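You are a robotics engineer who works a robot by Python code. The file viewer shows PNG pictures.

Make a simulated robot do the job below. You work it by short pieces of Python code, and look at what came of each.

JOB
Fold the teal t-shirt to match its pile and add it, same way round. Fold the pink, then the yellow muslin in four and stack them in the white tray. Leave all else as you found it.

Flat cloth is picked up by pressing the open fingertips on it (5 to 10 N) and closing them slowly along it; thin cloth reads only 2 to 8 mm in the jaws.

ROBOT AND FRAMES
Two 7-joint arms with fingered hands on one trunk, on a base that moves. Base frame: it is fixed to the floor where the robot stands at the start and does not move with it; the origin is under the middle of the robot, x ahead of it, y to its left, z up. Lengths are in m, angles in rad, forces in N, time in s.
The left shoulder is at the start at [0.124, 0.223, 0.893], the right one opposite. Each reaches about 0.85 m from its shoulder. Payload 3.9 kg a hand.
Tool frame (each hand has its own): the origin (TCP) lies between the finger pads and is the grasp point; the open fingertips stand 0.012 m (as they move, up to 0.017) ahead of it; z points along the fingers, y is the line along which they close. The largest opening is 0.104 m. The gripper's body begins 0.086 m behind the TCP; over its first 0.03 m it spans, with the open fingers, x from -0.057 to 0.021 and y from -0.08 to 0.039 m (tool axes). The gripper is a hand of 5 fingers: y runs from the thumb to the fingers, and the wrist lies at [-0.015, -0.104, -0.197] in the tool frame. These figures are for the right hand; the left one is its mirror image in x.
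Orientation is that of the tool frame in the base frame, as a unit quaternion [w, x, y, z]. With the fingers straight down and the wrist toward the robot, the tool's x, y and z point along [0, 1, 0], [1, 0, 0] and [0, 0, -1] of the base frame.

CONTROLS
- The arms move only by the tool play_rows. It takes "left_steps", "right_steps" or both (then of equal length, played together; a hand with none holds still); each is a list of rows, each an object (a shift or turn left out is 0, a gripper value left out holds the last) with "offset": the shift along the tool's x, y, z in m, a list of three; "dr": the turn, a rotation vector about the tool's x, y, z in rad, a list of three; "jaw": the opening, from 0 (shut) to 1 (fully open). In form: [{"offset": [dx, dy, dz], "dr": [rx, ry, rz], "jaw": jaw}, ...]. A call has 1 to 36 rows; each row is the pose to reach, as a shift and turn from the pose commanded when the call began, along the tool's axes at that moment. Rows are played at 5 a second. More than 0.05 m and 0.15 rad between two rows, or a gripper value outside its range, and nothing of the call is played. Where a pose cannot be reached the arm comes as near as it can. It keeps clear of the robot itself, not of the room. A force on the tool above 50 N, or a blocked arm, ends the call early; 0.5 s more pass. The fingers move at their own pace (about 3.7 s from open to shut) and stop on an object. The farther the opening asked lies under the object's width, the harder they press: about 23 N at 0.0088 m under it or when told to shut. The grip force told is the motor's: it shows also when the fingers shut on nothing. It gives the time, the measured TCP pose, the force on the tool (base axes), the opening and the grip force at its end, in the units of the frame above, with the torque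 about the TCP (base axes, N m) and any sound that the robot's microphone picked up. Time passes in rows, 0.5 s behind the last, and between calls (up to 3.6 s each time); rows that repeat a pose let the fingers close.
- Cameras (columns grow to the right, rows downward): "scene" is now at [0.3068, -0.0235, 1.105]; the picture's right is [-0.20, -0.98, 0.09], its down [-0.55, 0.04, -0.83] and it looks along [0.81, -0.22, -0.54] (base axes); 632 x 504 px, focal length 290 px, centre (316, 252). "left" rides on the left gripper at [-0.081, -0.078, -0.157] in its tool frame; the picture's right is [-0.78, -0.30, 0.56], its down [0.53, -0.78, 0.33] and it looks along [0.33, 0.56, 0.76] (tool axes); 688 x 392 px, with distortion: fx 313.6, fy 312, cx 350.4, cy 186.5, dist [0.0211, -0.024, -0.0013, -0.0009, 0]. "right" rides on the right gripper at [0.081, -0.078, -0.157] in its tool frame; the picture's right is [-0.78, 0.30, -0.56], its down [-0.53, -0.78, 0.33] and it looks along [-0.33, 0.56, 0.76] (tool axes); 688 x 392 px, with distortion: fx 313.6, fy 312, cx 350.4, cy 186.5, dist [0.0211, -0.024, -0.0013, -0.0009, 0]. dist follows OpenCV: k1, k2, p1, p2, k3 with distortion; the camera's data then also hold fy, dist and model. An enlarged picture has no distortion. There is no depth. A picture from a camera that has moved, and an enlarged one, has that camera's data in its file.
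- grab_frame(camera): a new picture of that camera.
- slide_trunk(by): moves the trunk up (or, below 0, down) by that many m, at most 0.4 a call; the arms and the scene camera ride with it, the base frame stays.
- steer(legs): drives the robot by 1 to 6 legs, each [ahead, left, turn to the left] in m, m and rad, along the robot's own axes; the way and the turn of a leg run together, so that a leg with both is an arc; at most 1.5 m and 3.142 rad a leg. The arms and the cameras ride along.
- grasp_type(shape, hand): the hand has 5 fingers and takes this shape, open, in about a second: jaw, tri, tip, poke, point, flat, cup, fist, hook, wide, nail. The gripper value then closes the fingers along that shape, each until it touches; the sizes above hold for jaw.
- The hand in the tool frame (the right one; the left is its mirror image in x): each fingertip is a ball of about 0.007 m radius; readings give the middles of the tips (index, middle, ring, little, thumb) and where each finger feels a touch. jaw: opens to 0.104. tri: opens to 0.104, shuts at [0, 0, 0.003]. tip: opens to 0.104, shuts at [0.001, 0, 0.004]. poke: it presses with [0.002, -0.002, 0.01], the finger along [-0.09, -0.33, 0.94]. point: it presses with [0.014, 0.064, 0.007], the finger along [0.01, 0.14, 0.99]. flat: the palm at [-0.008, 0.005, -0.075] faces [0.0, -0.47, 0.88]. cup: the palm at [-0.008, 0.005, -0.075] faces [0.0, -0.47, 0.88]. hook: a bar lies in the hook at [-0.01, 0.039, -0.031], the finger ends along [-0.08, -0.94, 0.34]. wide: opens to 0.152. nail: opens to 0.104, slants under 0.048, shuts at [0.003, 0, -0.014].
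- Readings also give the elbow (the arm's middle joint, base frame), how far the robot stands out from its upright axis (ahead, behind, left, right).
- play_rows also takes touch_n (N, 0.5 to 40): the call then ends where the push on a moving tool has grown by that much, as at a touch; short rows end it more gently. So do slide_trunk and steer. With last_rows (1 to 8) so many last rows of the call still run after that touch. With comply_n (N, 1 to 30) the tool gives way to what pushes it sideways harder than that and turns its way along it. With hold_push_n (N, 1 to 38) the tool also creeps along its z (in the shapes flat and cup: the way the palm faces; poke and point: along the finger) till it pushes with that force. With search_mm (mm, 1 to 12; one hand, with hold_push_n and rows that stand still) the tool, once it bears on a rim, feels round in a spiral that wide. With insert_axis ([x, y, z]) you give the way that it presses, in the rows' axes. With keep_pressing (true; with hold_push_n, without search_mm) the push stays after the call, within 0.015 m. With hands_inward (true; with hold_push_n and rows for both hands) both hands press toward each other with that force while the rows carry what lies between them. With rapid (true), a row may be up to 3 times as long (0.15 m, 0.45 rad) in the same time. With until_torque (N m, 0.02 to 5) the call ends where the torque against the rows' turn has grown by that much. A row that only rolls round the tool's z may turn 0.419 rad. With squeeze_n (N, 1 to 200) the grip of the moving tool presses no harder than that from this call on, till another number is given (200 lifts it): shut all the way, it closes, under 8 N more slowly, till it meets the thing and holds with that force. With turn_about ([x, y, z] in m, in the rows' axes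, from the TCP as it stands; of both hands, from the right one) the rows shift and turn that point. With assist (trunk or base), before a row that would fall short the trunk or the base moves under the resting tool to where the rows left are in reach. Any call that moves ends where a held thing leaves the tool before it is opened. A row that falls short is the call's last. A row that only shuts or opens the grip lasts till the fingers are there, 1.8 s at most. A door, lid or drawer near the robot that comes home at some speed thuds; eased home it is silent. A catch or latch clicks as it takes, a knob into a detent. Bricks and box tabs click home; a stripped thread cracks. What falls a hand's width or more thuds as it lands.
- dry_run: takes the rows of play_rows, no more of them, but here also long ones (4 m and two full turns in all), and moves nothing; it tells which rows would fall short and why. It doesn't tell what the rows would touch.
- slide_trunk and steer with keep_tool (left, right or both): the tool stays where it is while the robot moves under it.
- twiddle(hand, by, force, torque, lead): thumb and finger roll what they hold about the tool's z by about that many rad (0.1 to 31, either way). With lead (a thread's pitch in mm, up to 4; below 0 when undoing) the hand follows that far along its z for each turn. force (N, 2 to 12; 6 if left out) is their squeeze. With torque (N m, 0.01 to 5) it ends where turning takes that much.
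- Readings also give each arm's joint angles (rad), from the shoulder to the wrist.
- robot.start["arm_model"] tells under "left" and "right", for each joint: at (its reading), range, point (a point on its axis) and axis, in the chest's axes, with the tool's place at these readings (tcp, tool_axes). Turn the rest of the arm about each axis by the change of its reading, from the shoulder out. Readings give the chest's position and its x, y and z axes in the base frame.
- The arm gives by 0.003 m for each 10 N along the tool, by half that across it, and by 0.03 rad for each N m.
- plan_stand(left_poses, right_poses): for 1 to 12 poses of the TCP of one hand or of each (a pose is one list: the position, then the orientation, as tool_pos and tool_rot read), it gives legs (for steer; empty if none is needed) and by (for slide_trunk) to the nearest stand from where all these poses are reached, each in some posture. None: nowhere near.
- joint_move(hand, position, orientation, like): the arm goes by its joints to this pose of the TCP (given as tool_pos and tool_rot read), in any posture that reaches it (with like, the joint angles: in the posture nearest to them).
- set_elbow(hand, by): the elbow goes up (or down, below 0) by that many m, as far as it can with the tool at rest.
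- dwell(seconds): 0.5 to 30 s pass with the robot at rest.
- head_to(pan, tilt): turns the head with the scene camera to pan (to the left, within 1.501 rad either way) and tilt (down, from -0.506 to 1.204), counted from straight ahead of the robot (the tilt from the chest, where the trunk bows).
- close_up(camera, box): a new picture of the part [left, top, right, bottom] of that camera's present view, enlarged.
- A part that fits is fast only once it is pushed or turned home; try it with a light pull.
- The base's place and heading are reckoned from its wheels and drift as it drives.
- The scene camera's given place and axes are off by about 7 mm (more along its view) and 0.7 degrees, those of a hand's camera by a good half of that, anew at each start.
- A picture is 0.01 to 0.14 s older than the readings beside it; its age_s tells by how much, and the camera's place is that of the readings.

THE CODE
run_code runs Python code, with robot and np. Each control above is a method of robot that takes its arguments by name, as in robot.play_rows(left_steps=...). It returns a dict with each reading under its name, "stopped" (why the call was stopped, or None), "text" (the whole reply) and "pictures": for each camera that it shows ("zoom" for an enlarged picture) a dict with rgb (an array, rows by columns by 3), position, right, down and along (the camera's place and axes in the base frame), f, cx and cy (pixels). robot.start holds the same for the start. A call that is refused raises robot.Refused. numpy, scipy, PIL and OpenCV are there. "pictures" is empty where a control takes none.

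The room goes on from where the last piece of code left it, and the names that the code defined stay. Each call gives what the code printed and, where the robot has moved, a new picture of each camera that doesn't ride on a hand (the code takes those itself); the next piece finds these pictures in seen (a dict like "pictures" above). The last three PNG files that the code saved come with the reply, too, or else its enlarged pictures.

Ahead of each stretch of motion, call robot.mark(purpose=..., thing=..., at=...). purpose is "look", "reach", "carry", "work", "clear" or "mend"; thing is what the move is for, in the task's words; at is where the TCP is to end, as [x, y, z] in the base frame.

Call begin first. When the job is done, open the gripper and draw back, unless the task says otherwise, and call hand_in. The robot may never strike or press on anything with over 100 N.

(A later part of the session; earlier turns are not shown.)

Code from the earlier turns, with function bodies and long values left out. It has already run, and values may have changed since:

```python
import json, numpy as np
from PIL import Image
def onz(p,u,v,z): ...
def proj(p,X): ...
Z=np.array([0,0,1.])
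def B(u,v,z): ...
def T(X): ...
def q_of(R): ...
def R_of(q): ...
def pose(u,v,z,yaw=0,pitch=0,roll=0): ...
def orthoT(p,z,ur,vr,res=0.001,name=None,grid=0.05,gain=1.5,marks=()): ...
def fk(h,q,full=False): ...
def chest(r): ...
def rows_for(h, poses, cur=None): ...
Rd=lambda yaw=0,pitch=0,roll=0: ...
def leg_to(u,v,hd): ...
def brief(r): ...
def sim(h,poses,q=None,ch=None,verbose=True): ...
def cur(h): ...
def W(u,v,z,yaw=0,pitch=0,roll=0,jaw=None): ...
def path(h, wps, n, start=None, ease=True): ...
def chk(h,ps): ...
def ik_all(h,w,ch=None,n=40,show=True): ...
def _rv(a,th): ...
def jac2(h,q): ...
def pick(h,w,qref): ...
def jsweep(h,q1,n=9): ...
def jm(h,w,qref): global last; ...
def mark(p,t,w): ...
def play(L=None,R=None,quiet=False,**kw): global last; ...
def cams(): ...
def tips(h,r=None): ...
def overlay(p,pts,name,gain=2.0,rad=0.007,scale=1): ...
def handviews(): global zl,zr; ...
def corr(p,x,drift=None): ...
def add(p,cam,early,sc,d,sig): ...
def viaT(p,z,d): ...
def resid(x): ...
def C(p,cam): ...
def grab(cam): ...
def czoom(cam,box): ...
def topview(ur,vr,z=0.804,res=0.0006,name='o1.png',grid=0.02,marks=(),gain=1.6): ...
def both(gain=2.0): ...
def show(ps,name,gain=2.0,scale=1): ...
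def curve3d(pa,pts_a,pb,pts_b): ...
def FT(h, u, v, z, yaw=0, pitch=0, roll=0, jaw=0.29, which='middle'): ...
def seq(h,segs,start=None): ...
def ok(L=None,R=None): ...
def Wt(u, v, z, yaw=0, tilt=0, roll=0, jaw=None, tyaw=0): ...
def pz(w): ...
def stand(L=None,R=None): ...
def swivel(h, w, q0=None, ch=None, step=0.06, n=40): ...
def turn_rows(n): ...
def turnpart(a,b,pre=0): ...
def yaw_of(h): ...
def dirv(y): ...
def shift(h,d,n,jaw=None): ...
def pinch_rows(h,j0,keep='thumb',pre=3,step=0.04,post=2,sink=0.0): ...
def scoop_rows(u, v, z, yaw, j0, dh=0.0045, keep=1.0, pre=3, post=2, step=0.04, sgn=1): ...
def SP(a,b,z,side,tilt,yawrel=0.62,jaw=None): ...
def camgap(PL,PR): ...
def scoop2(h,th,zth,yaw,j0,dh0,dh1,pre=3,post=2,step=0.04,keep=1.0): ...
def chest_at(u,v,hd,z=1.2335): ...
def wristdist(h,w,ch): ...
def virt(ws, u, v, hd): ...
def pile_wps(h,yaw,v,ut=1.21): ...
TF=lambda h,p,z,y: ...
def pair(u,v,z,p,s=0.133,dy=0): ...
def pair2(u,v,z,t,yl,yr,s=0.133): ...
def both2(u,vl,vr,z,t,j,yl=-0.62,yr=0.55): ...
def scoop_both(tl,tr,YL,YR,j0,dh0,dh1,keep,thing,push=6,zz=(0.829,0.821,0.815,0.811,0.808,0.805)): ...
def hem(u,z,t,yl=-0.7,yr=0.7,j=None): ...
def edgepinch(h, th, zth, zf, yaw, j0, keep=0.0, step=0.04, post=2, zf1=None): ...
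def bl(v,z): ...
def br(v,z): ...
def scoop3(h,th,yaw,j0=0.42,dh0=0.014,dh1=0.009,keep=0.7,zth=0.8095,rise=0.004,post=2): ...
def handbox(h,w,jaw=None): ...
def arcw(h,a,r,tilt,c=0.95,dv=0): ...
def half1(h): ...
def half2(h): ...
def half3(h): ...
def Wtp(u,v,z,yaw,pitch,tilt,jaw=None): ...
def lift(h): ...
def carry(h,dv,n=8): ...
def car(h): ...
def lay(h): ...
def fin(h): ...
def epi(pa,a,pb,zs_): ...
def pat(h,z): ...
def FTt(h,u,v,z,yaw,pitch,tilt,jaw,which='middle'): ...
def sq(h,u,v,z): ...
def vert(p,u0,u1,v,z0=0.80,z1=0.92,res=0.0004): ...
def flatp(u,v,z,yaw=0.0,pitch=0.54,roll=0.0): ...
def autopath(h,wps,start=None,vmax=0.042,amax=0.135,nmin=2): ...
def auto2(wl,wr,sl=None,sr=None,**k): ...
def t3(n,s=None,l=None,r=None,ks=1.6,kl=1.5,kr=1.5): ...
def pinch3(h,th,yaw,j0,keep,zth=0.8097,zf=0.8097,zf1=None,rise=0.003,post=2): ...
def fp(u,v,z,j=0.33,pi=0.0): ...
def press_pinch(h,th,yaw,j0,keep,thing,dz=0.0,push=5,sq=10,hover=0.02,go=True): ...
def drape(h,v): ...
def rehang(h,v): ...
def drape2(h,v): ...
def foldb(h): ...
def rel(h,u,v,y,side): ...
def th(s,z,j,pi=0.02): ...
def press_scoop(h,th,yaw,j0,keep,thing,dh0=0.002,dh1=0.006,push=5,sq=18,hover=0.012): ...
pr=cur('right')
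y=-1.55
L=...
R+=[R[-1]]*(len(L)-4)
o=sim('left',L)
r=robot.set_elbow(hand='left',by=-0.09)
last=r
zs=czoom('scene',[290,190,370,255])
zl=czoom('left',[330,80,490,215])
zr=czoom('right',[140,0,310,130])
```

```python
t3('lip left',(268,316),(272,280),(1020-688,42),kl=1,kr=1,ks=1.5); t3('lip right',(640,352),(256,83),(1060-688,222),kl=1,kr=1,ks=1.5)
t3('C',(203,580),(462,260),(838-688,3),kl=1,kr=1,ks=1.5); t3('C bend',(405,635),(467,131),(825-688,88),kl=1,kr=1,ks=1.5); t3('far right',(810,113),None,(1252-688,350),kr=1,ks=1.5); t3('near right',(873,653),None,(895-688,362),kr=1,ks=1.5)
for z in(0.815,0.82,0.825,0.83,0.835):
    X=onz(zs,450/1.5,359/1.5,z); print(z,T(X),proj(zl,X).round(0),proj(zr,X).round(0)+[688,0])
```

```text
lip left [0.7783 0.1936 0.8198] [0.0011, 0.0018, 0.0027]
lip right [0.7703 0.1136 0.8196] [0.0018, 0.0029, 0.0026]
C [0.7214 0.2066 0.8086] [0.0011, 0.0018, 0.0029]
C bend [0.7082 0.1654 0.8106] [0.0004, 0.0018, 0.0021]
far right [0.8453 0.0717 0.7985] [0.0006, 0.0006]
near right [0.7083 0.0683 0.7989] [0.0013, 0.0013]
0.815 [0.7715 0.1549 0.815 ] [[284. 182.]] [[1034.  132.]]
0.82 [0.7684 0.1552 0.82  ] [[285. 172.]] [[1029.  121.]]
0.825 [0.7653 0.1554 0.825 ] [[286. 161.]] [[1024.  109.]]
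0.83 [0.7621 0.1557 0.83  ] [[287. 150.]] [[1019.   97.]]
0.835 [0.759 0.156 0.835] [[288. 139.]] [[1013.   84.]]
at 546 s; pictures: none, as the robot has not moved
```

```python
S=scoop2('right',np.array([0.750,0.155]),0.8185,0.1,0.36,0.006,0.006,pre=1,post=2,keep=0.85)
R=autopath('right',[W(0.745,0.06,0.90,0.4,0.1,jaw=0.36),(S[0][0]+Z*0.03,S[0][1],0.36),(S[0][0]+Z*0.002,S[0][1],0.36)],vmax=0.035)
L=autopath('left',[W(0.80,0.36,0.90,-1.2,0.05,jaw=0.3)]); L+=[L[-1]]*(len(R)-len(L))
o=sim('left',L); o2=sim('right',R+S); print(len(R),camgap(L,R).min(1))
if ok(L,R) and max(x[1][1] for x in o)<0.6:
    mark('reach','pink muslin',S[0]); r=play(L,R,quiet=True)
    z1=czoom('right',[200,130,440,320])
    R=S+[(S[-1][0]+Z*dz,S[-1][1],0) for dz in(0.008,0.02)]
    mark('mend','pink muslin',R[-1]); r=play(None,R,squeeze_n=12)
    z2=czoom('right',[200,130,440,320]); show([z1,z2],'z.png',gain=2.4); both(2.2)
```

```text
left maxerr 0.0000 elbow max v 0.593 min z 1.003 wrist max v 0.472 end elbow [0.506 0.593 1.013] q [ 0.57  0.61 -0.49  1.66  1.24 -1.35 -0.71]
right maxerr 0.0003 elbow max v -0.090 min z 0.927 wrist max v 0.130 end elbow [ 0.438 -0.1    0.927] q [ 0.26  0.25 -0.84  1.83 -0.34 -1.13  0.87]
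15 [0.194 0.209]
t=553.2 stopped=None
 left uvz=[0.8    0.3606 0.9004] gap=0.0296 grip=0.0 F=[-0.3  0.2  0.5] elbow=[0.507 0.596 1.014]
 right uvz=[0.7887 0.1597 0.8442] gap=0.0064 grip=12.6 F=[ 0.1  0.2 -0.2] elbow=[ 0.439 -0.097  0.927]
 base uv=[0.3331 0.1911] hd=-0.003 out=[0.53, 0.34, 0.48, 0.36] chest=[0.3071 0.1914 1.2353]
  right joints allow a turn about the tool's z of: [0.698, -4.538]
  stops so far: 1
at 553 s; pictures: scene, z.png, b.png
```

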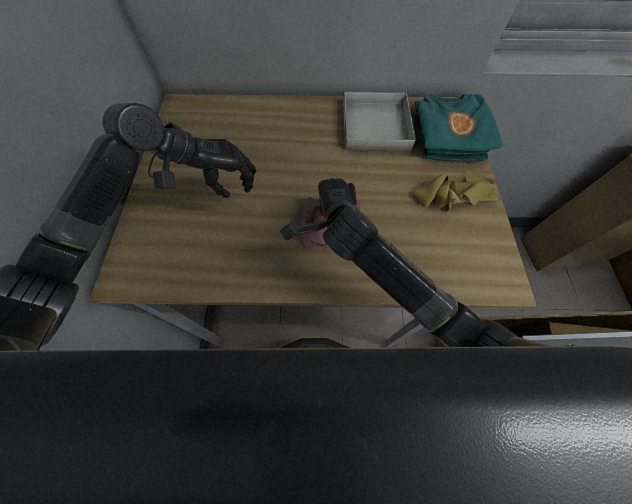

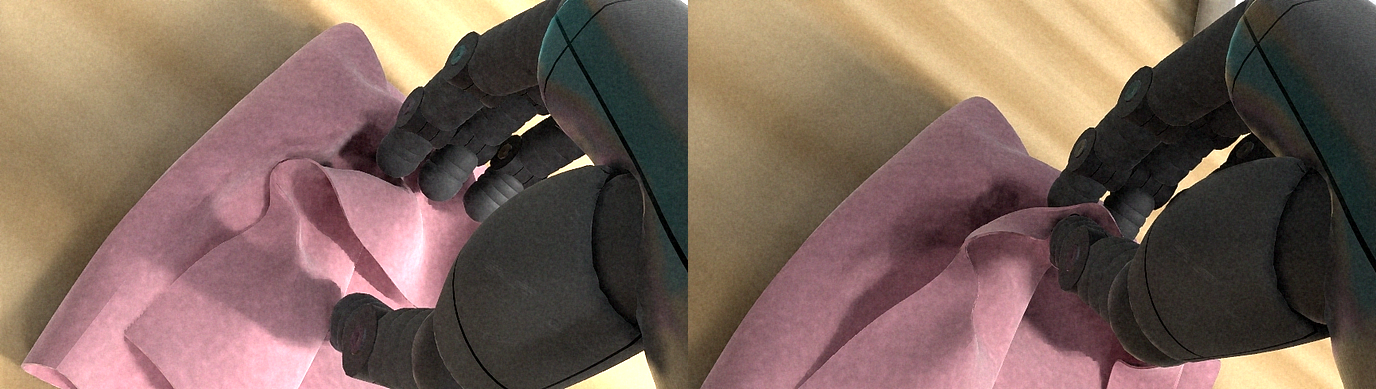

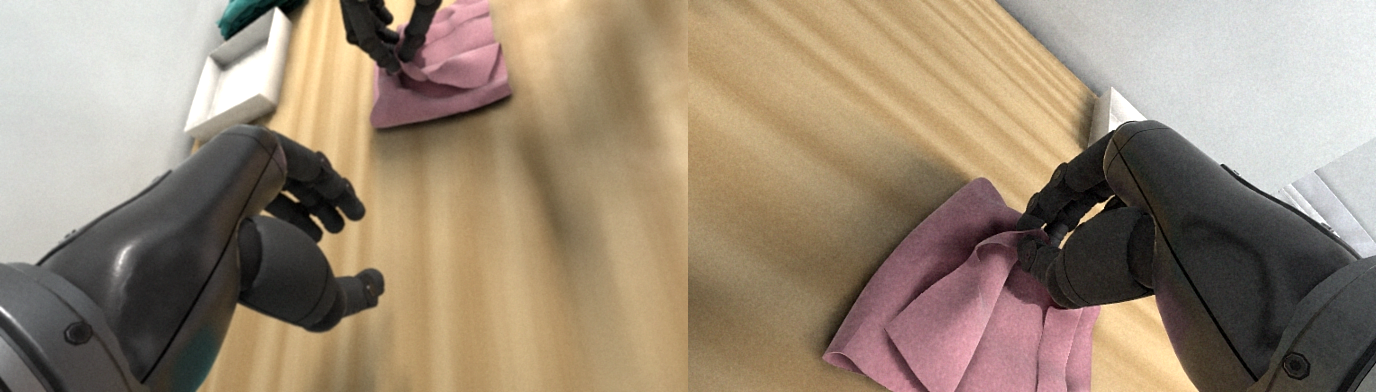

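```python
R=autopath('right',[W(0.81,0.135,0.862,0.5,0.3),W(0.832,0.098,0.845,1.0,0.3),W(0.835,0.092,0.832,1.1,0.3)],vmax=0.02,amax=0.12)
if ok(None,R):
    mark('mend','pink muslin',R[-1]); r=play(None,R)
zs=czoom('scene',[280,170,400,262]); show([zs],'s.png',gain=2.2,scale=1.5); both(2.2)
```

```text
t=556.4 stopped=None
 left uvz=[0.8003 0.3598 0.9004] gap=0.0296 grip=0.0 F=[-0.3  0.4  0.4] elbow=[0.505 0.592 1.012]
 right uvz=[0.8356 0.0908 0.8321] gap=0.0028 grip=11.8 F=[-0.1  0.2  0. ] elbow=[ 0.536 -0.23   1.055]
 base uv=[0.3331 0.1911] hd=-0.003 out=[0.56, 0.33, 0.48, 0.5] chest=[0.3079 0.1903 1.2355]
  right joints allow a turn about the tool's z of: [0.175, -2.443]
  stops so far: 1
at 556 s; pictures: scene, s.png, b.png
```

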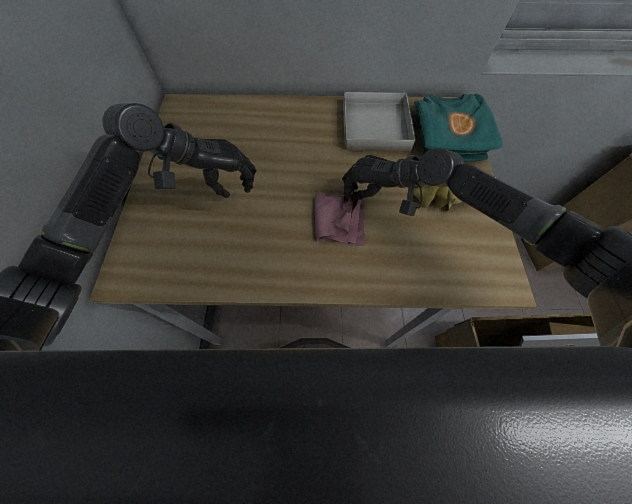

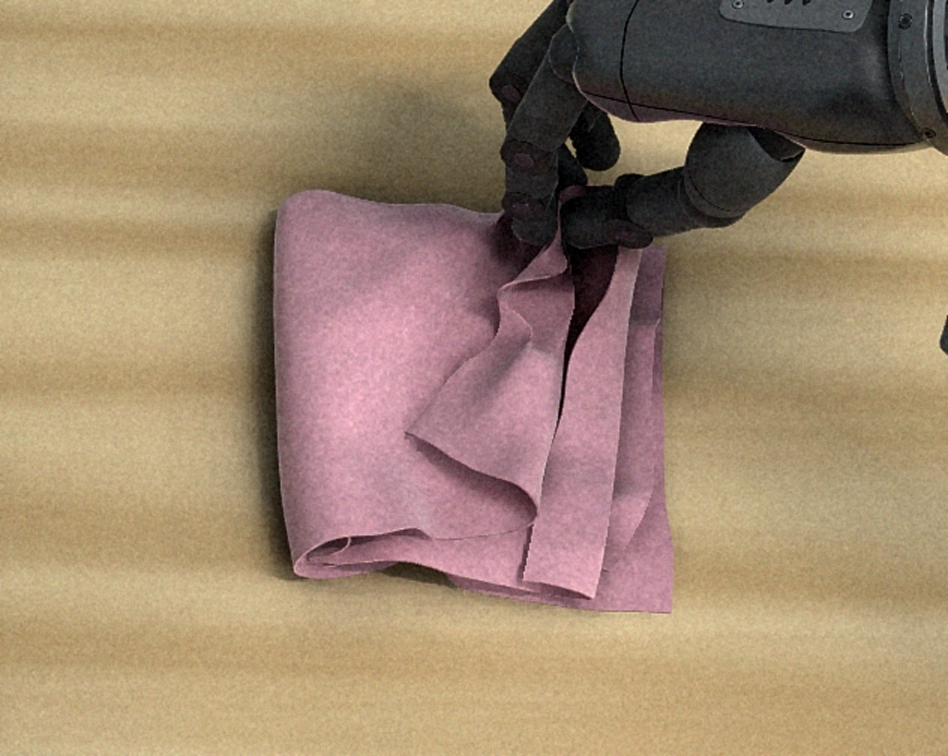

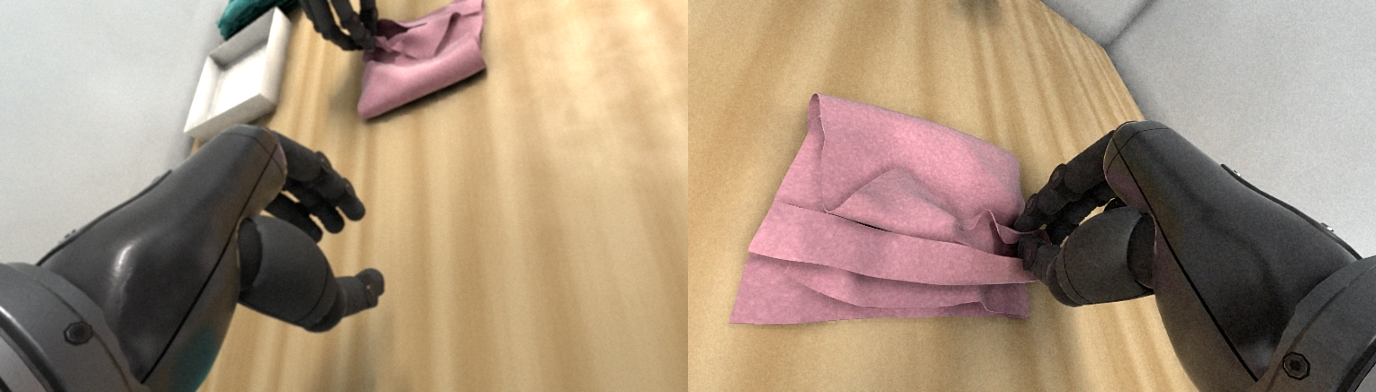

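```python
y=1.1; d=dirv(y); u,v=0.835,0.092
R=path('right',[W(u,v,0.826,y,0.3)],1)
for j in(0.1,0.2,0.2): R.append(W(u-d[0]*0.052*j,v-d[1]*0.052*j,0.826+0.04*j,y,0.25,jaw=j))
R+=autopath('right',[W(u-0.006,v-0.012,0.862,y,0.25,jaw=0.25),W(0.76,0.06,0.875,1.3,0.25,jaw=0.3)],start=R[-1],vmax=0.025)
if ok(None,R):
    mark('clear','pink muslin',R[-1]); r=play(None,R)
zs=czoom('scene',[300,185,380,255]); show([zs],'s.png',gain=2.2,scale=1.5); both(2.2)
zl=czoom('left',[350,0,500,125]); pr=grab('right')
zz=topview((0.66,0.90),(0.02,0.30),z=0.808,res=0.0004,gain=2.0)
```

```text
t=559.4 stopped=None
 left uvz=[0.8004 0.3595 0.9005] gap=0.0296 grip=0.1 F=[-0.3  0.1  0.3] elbow=[0.506 0.593 1.012]
 right uvz=[0.7597 0.0602 0.8747] gap=0.0312 grip=0.0 F=[ 0.3 -0.4 -0.5] elbow=[ 0.504 -0.28   1.088]
 base uv=[0.3331 0.1911] hd=-0.003 out=[0.53, 0.33, 0.48, 0.55] chest=[0.3075 0.19   1.2355]
  right joints allow a turn about the tool's z of: [2.269, -2.618]
  stops so far: 1
at 559 s; pictures: scene, s.png, b.png, o1.png
```

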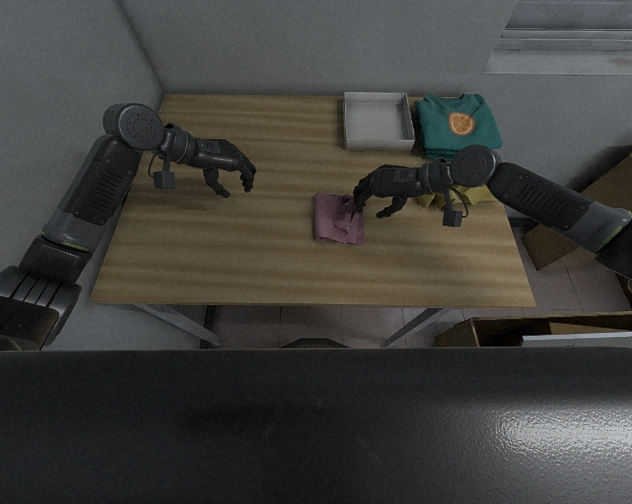

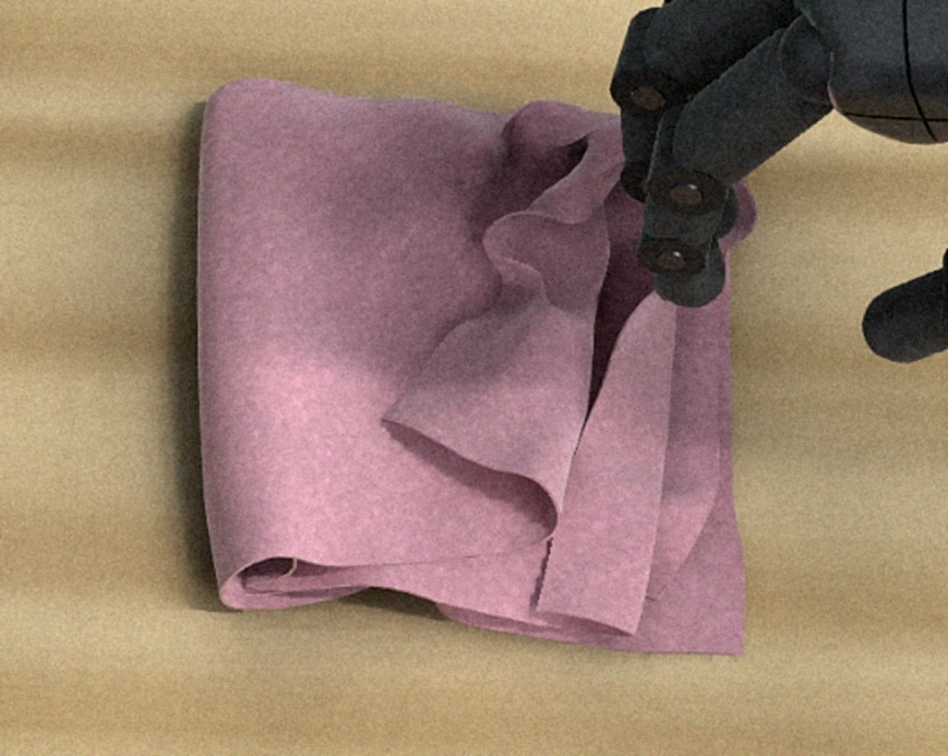

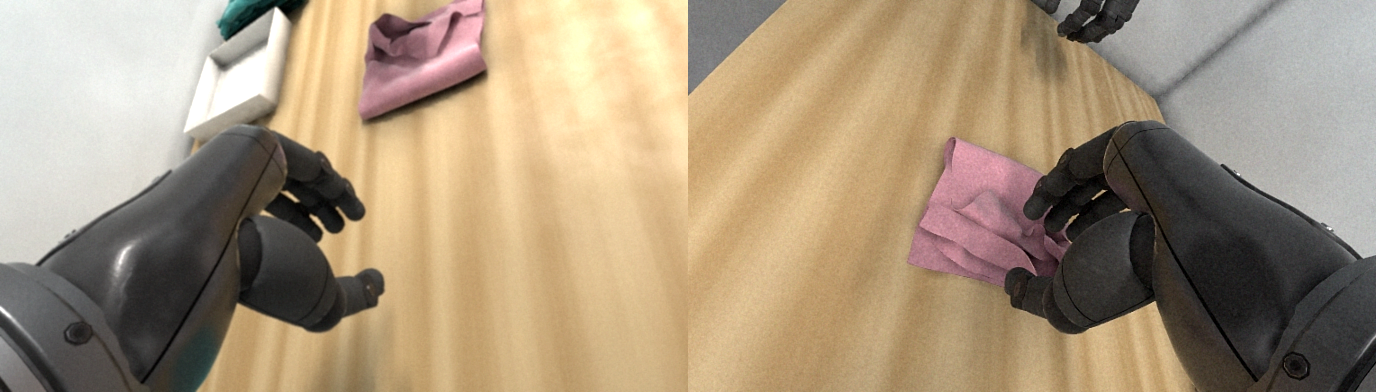

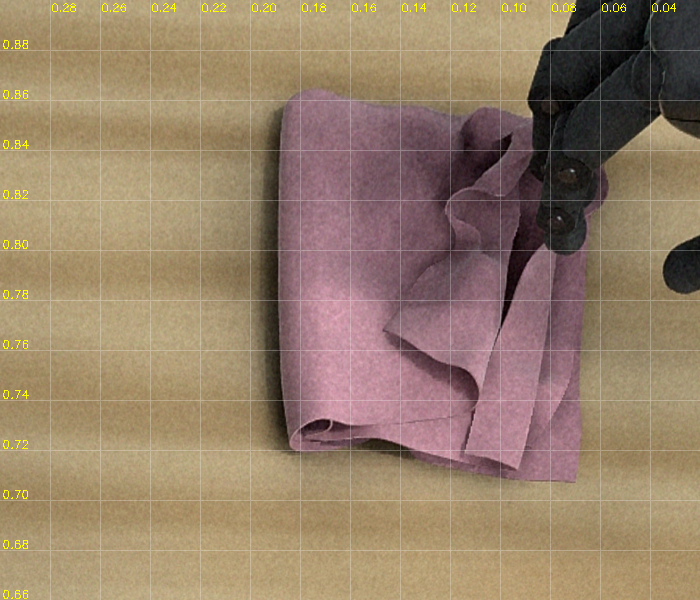

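```python
def ix(u,v,z): return FTt('right',u,v,z,1.4,-0.12,0.35,0.4,'index')
R=autopath('right',[ix(0.775,0.094,0.85),ix(0.772,0.099,0.8185)],vmax=0.02)
R+=path('right',[ix(0.755,0.094,0.8165),ix(0.738,0.086,0.815),ix(0.726,0.070,0.814),ix(0.722,0.050,0.814)],9,start=R[-1],ease=False)
R+=autopath('right',[ix(0.722,0.04,0.835),ix(0.735,0.05,0.865)],start=R[-1],vmax=0.025)
w=ix(0.772,0.099,0.8185); print(T(w[0]+np.array(last['right_fingertips'])@w[1].T).round(3))
if ok(None,R):
    mark('mend','pink muslin',R[-5]); r=play(None,R)
zs=czoom('scene',[300,185,380,255]); show([zs],'s.png',gain=2.2,scale=1.5); both(2.2)
zz=topview((0.66,0.90),(0.02,0.30),z=0.808,res=0.0004,gain=2.0)
```

```text
[[0.77  0.093 0.819]
 [0.787 0.092 0.825]
 [0.801 0.09  0.832]
 [0.811 0.09  0.851]
 [0.768 0.049 0.824]]
t=563.6 stopped=None
 left uvz=[0.8005 0.3598 0.9001] gap=0.0296 grip=0.1 F=[-0.2  0.3  0.4] elbow=[0.505 0.592 1.012]
 right uvz=[0.7336 0.0232 0.8726] gap=0.0416 grip=0.0 F=[-0.1 -0.  -0.2] elbow=[ 0.488 -0.303  1.115]
 base uv=[0.3331 0.1911] hd=-0.003 out=[0.53, 0.33, 0.48, 0.56] chest=[0.3076 0.1903 1.2357]
  right joints allow a turn about the tool's z of: [2.967, -3.84]
  stops so far: 1
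at 564 s; pictures: scene, s.png, b.png, o1.png
```

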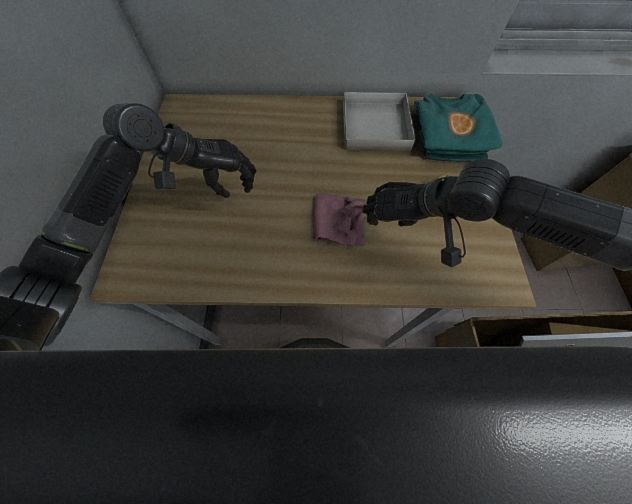

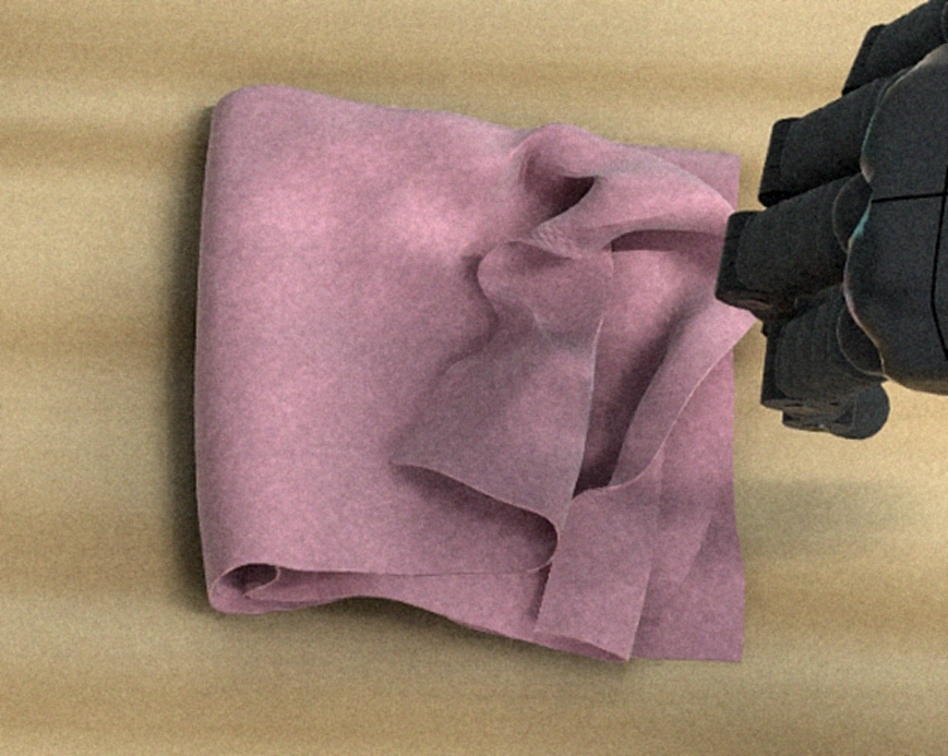

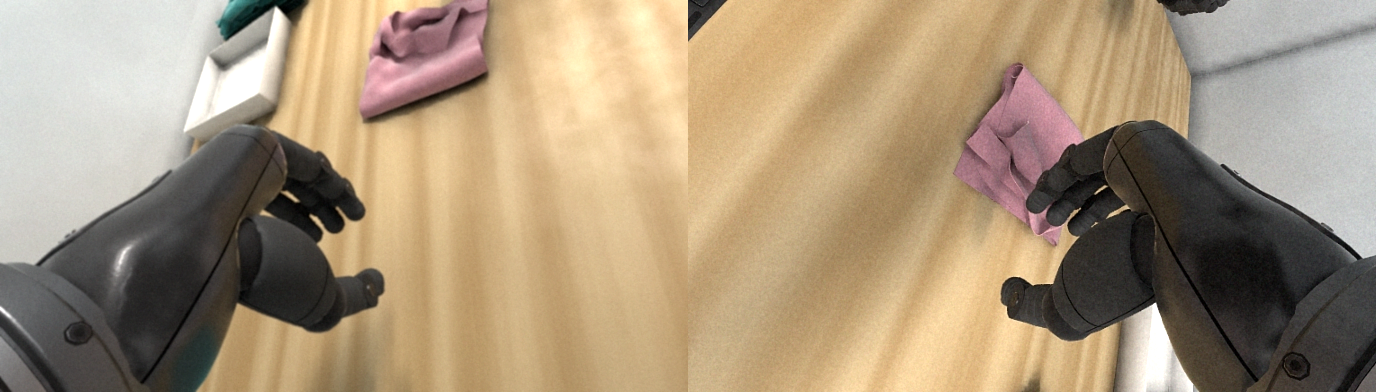

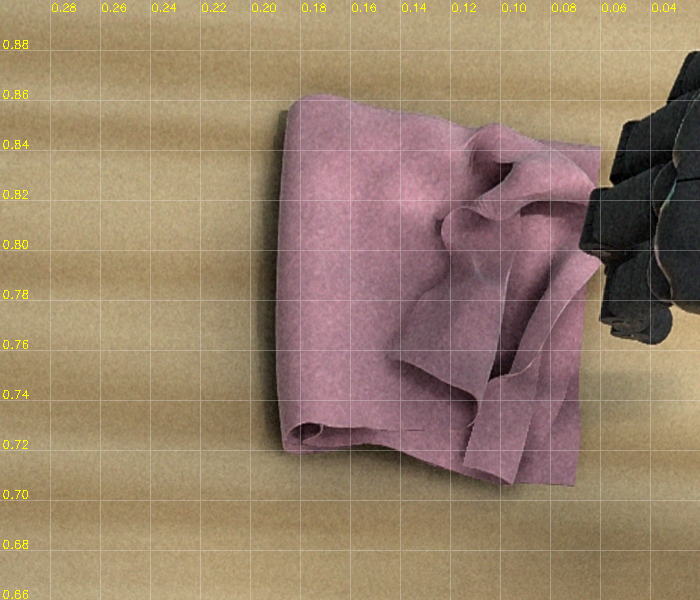

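```python
R=autopath('right',[ix(0.757,0.095,0.85),ix(0.762,0.1035,0.83),ix(0.760,0.1035,0.8155)],vmax=0.02)
R+=path('right',[ix(0.745,0.1035,0.8142),ix(0.728,0.101,0.8138),ix(0.718,0.090,0.8135),ix(0.714,0.068,0.8135),ix(0.714,0.055,0.8135)],11,start=R[-1],ease=False)
R+=autopath('right',[ix(0.714,0.045,0.835),ix(0.735,0.05,0.865)],start=R[-1],vmax=0.025)
if ok(None,R):
    mark('mend','pink muslin',R[-5]); r=play(None,R)
zs=czoom('scene',[300,185,380,255]); show([zs],'s.png',gain=2.2,scale=1.5)
zz=topview((0.66,0.90),(0.02,0.30),z=0.808,res=0.0004,gain=2.0)
```

```text
t=568.4 stopped=None
 left uvz=[0.8002 0.3595 0.9004] gap=0.0296 grip=0.0 F=[-0.2  0.1  0.4] elbow=[0.506 0.593 1.011]
 right uvz=[0.7336 0.0215 0.8728] gap=0.0416 grip=0.1 F=[ 0.2  0.  -0.6] elbow=[ 0.488 -0.304  1.117]
 base uv=[0.3331 0.1911] hd=-0.003 out=[0.53, 0.34, 0.48, 0.57] chest=[0.3073 0.1899 1.2349]
  right joints allow a turn about the tool's z of: [2.967, -3.84]
  stops so far: 1
at 568 s; pictures: scene, s.png, o1.png
```

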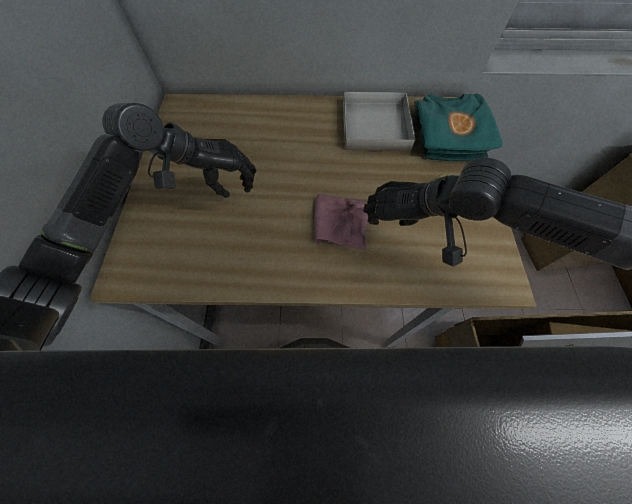

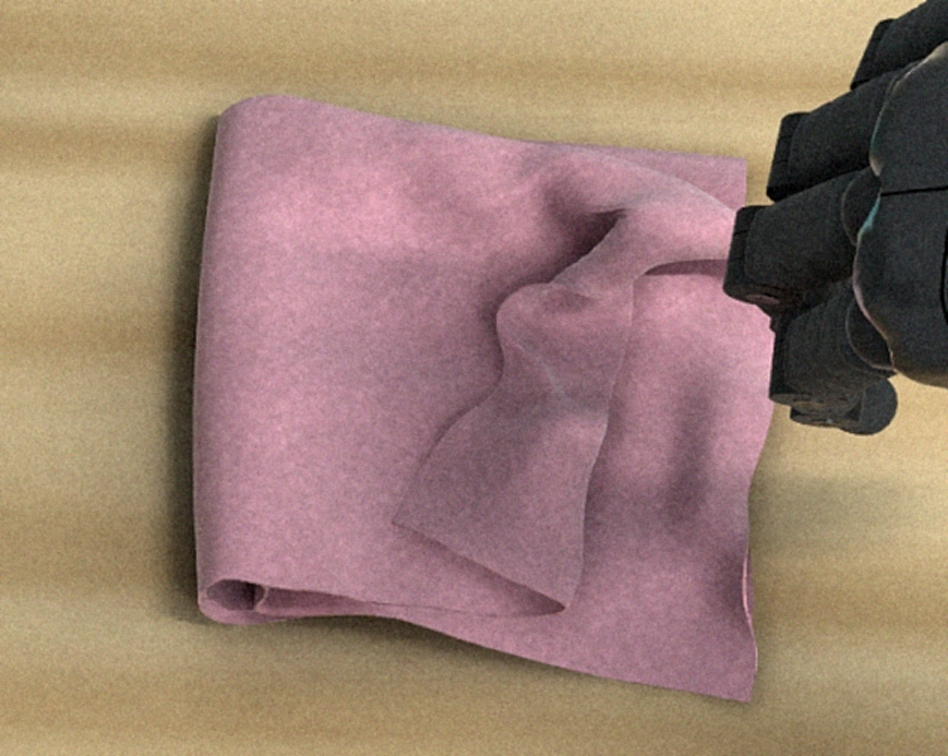

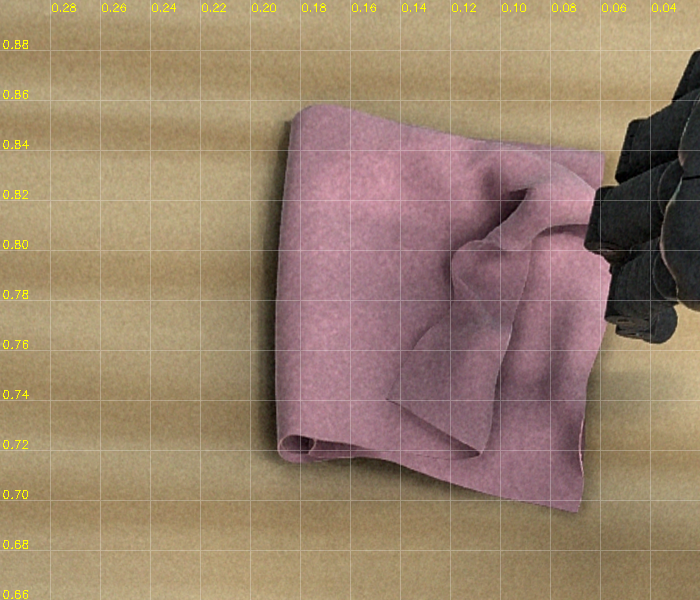

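```python
def ix(u,v,z,ti=0.05): return FTt('right',u,v,z,1.45,-0.15,ti,0.4,'index')
R=autopath('right',[ix(0.75,0.11,0.86),ix(0.752,0.152,0.84),ix(0.752,0.152,0.8165)],vmax=0.025)
R+=path('right',[ix(0.747,0.125,0.8155),ix(0.738,0.095,0.8155),ix(0.733,0.065,0.8155),ix(0.733,0.05,0.8155)],12,start=R[-1],ease=False)
R+=autopath('right',[ix(0.733,0.04,0.835),ix(0.735,0.02,0.87)],start=R[-1],vmax=0.025)
if ok(None,R):
    mark('mend','pink muslin',R[-5]); r=play(None,R)
zs=czoom('scene',[300,185,380,255]); show([zs],'s.png',gain=2.2,scale=1.5)
zz=topview((0.66,0.90),(0.02,0.30),z=0.808,res=0.0004,gain=2.0); both(2.2)
```

```text
t=574.1 stopped=None
 left uvz=[0.8004 0.3596 0.9002] gap=0.0296 grip=0.0 F=[-0.2  0.4  0.6] elbow=[0.505 0.592 1.012]
 right uvz=[ 0.738  -0.0076  0.8778] gap=0.0416 grip=0.0 F=[ 0.2  0.1 -0.3] elbow=[ 0.517 -0.291  1.128]
 base uv=[0.3331 0.1911] hd=-0.003 out=[0.53, 0.33, 0.48, 0.56] chest=[0.3075 0.19   1.2362]
  right joints allow a turn about the tool's z of: [2.094, -2.793]
  stops so far: 1
at 574 s; pictures: scene, s.png, o1.png, b.png
```

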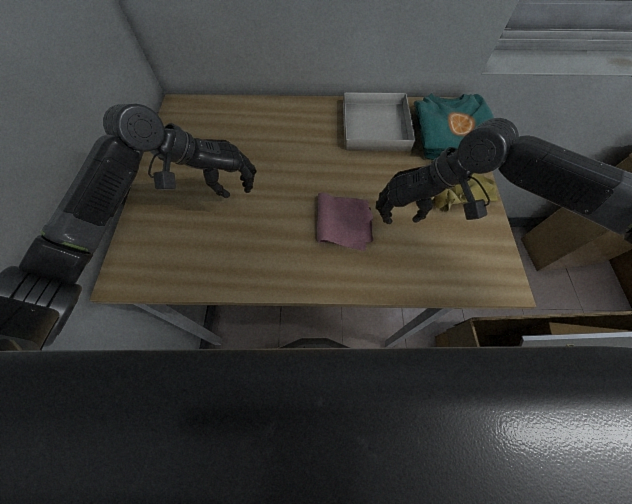

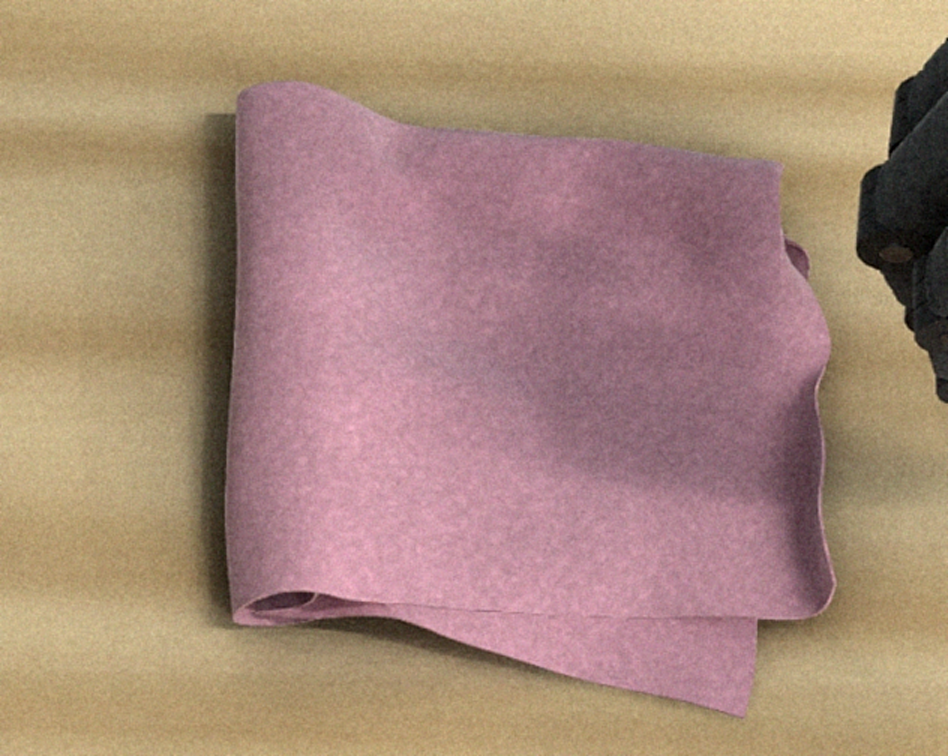

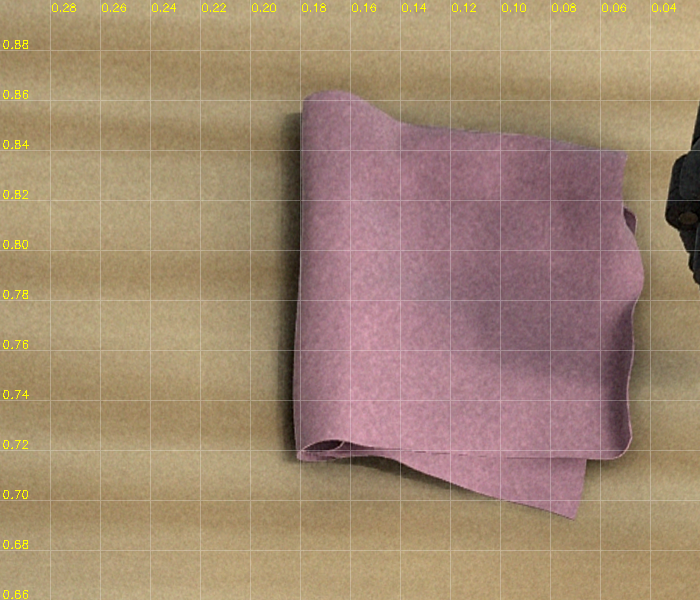

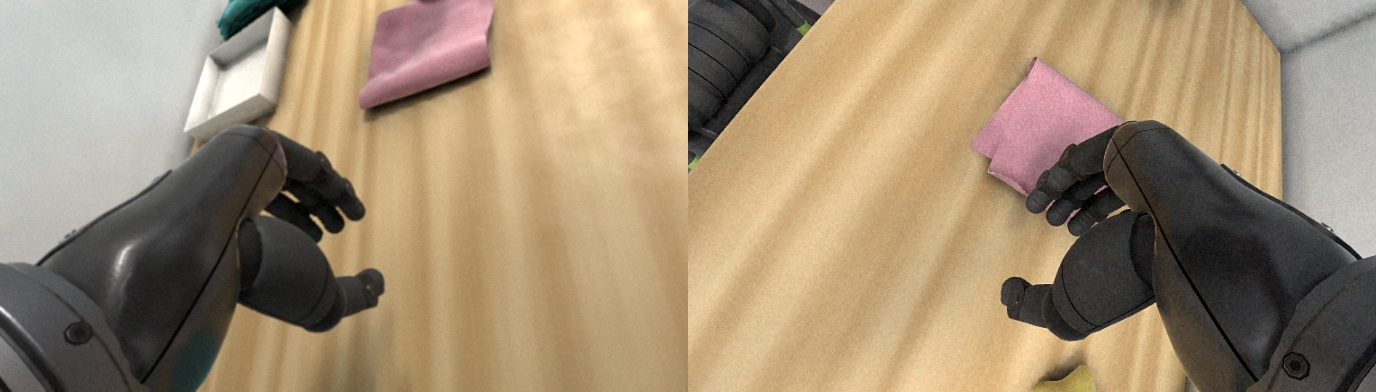

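```python
import inspect
s=grab('scene'); Image.fromarray(np.clip(s['rgb'].astype(float)*1.5,0,255).astype(np.uint8)).resize((1264,1008),Image.LANCZOS).save('s.png')
zs=topview((0.66,0.92),(0.0,0.26),0.81,res=0.0003)
both()
```

```text
at 574 s; pictures: s.png, o1.png, b.png
```

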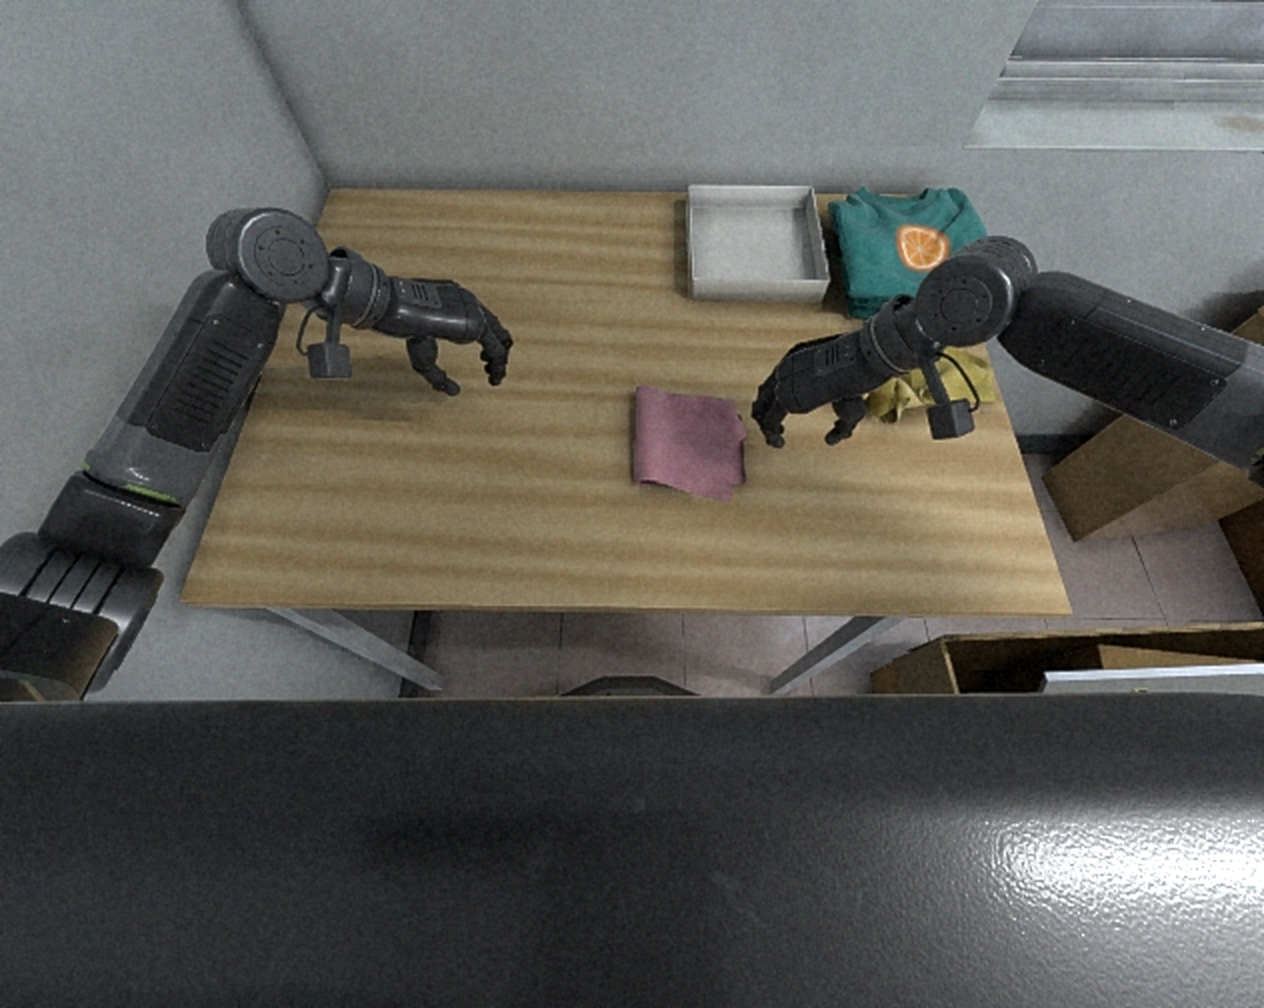

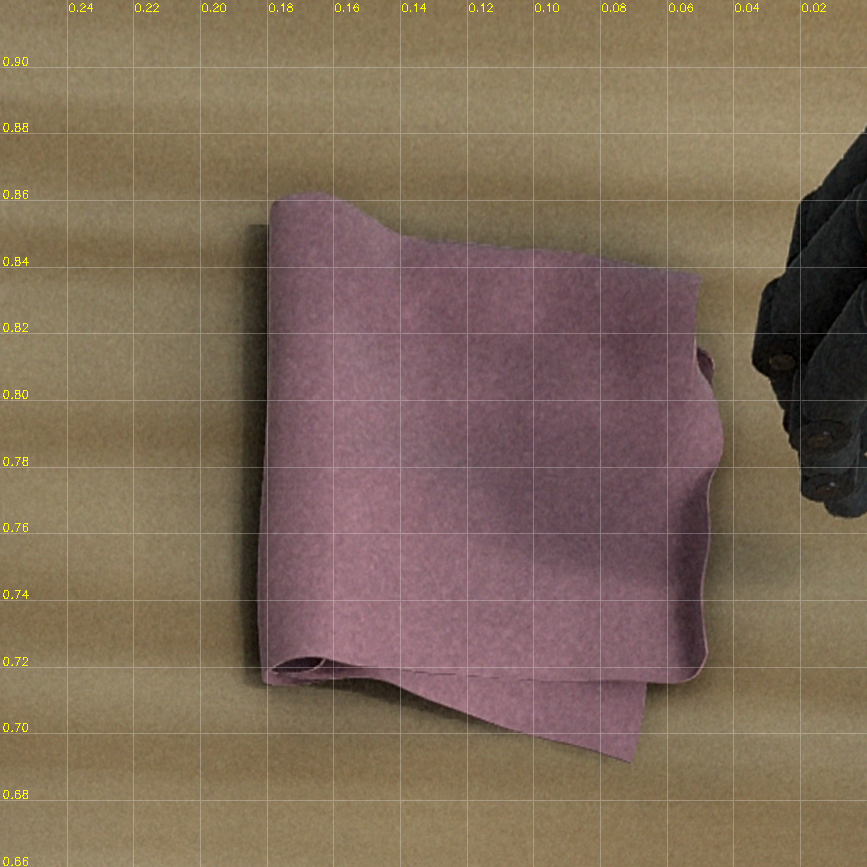

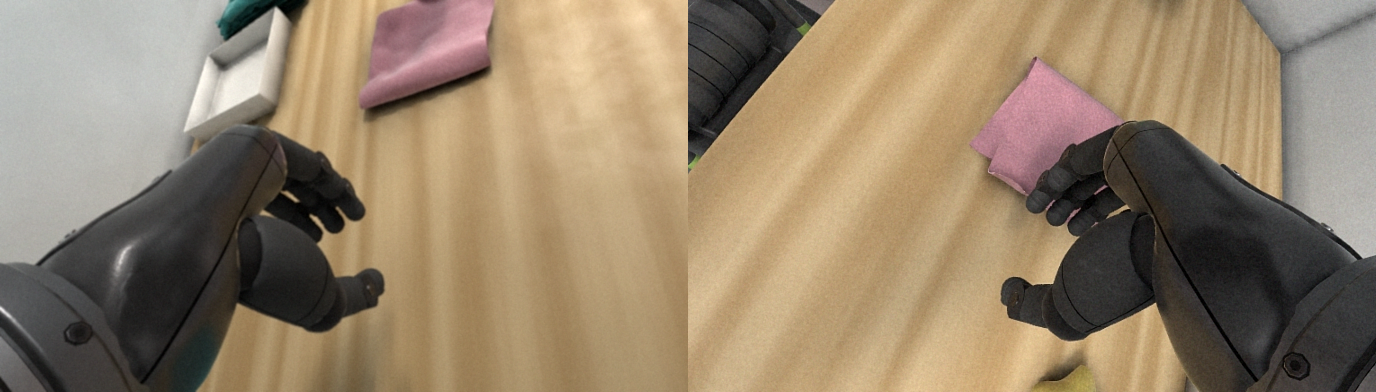

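```python
def fscoop(h,th,zth,yaw,j0,dh0,dh1,keep=0.0,pre=1,post=2,step=0.04):
    # thumb on top of the cloth at height zth, fingers lower by dh
    d=dirv(yaw); out=[]; js=[j0]*pre+list(np.arange(j0-step,0.065,-step))+[0]*(1+post)
    sp0=0.015+0.104*j0; L0=np.sqrt(sp0**2-dh0**2)
    for j in js:
        je=max(j,0.04); sp=0.015+0.104*je; dh=dh0+(dh1-dh0)*(j0-je)/(j0-0.04); L=np.sqrt(sp**2-dh**2)
        p=np.array(th)+d*(L0-L)*keep; w=FT(h,p[0],p[1],zth,yaw=yaw,pitch=-np.arcsin((dh-0.001)/sp),jaw=je,which='thumb'); out.append((w[0],w[1],j))
    return out
yaw=1.55; th=(0.779,0.147); j0=0.42
S=fscoop('right',th,0.8165,yaw,j0,0.007,0.006)
w0=S[0]
up=lambda w,dz,jaw=None:(w[0]+Z*dz,w[1],w[2] if jaw is None else jaw)
P=autopath('right',[ (B(0.775,0.135,0.865),w0[1],j0), up(w0,0.025), up(w0,0.006)],vmax=0.035)
print(len(P),ok(None,P+S)); o=sim('right',P+S); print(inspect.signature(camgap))
for w in (S[0],S[-1]): print(T(w[0]))
```

```text
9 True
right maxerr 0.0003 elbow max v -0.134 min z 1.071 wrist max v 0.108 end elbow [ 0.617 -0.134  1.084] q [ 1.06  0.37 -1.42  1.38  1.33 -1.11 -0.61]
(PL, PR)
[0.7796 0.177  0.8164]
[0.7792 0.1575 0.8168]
at 574 s; pictures: scene
```

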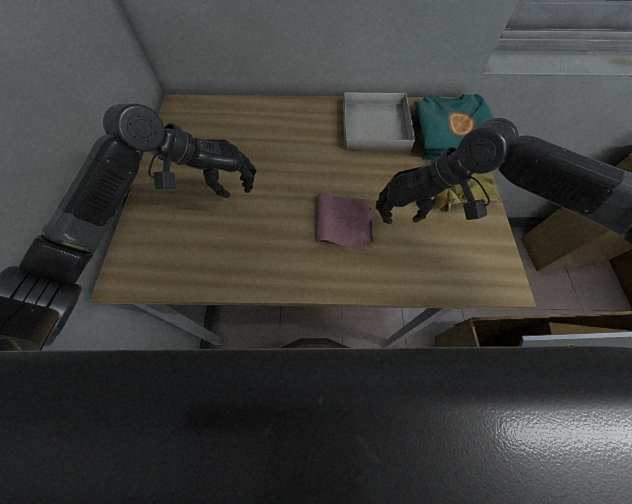

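```python
mark('reach','pink muslin',w0); play(None,P)
print(T(tips('right')))
both(); zs=topview((0.66,0.92),(0.0,0.26),0.81,res=0.0003)
```

```text
t=576.4 stopped=None
 left uvz=[0.8004 0.3605 0.9   ] gap=0.0296 grip=0.1 F=[-0.2  0.3  0.5] elbow=[0.505 0.593 1.012]
 right uvz=[0.7793 0.1781 0.8228] gap=0.0436 grip=0.1 F=[-0.1  0.1 -0.2] elbow=[ 0.608 -0.145  1.072]
 base uv=[0.3331 0.1911] hd=-0.003 out=[0.53, 0.33, 0.48, 0.41] chest=[0.3083 0.1911 1.2352]
  right joints allow a turn about the tool's z of: [2.443, -1.571]
  stops so far: 1
[[0.7737 0.2058 0.8166]
 [0.7908 0.2061 0.816 ]
 [0.8072 0.2066 0.8184]
 [0.8226 0.2096 0.8326]
 [0.7783 0.1476 0.8233]]
at 576 s; pictures: scene, b.png, o1.png
```

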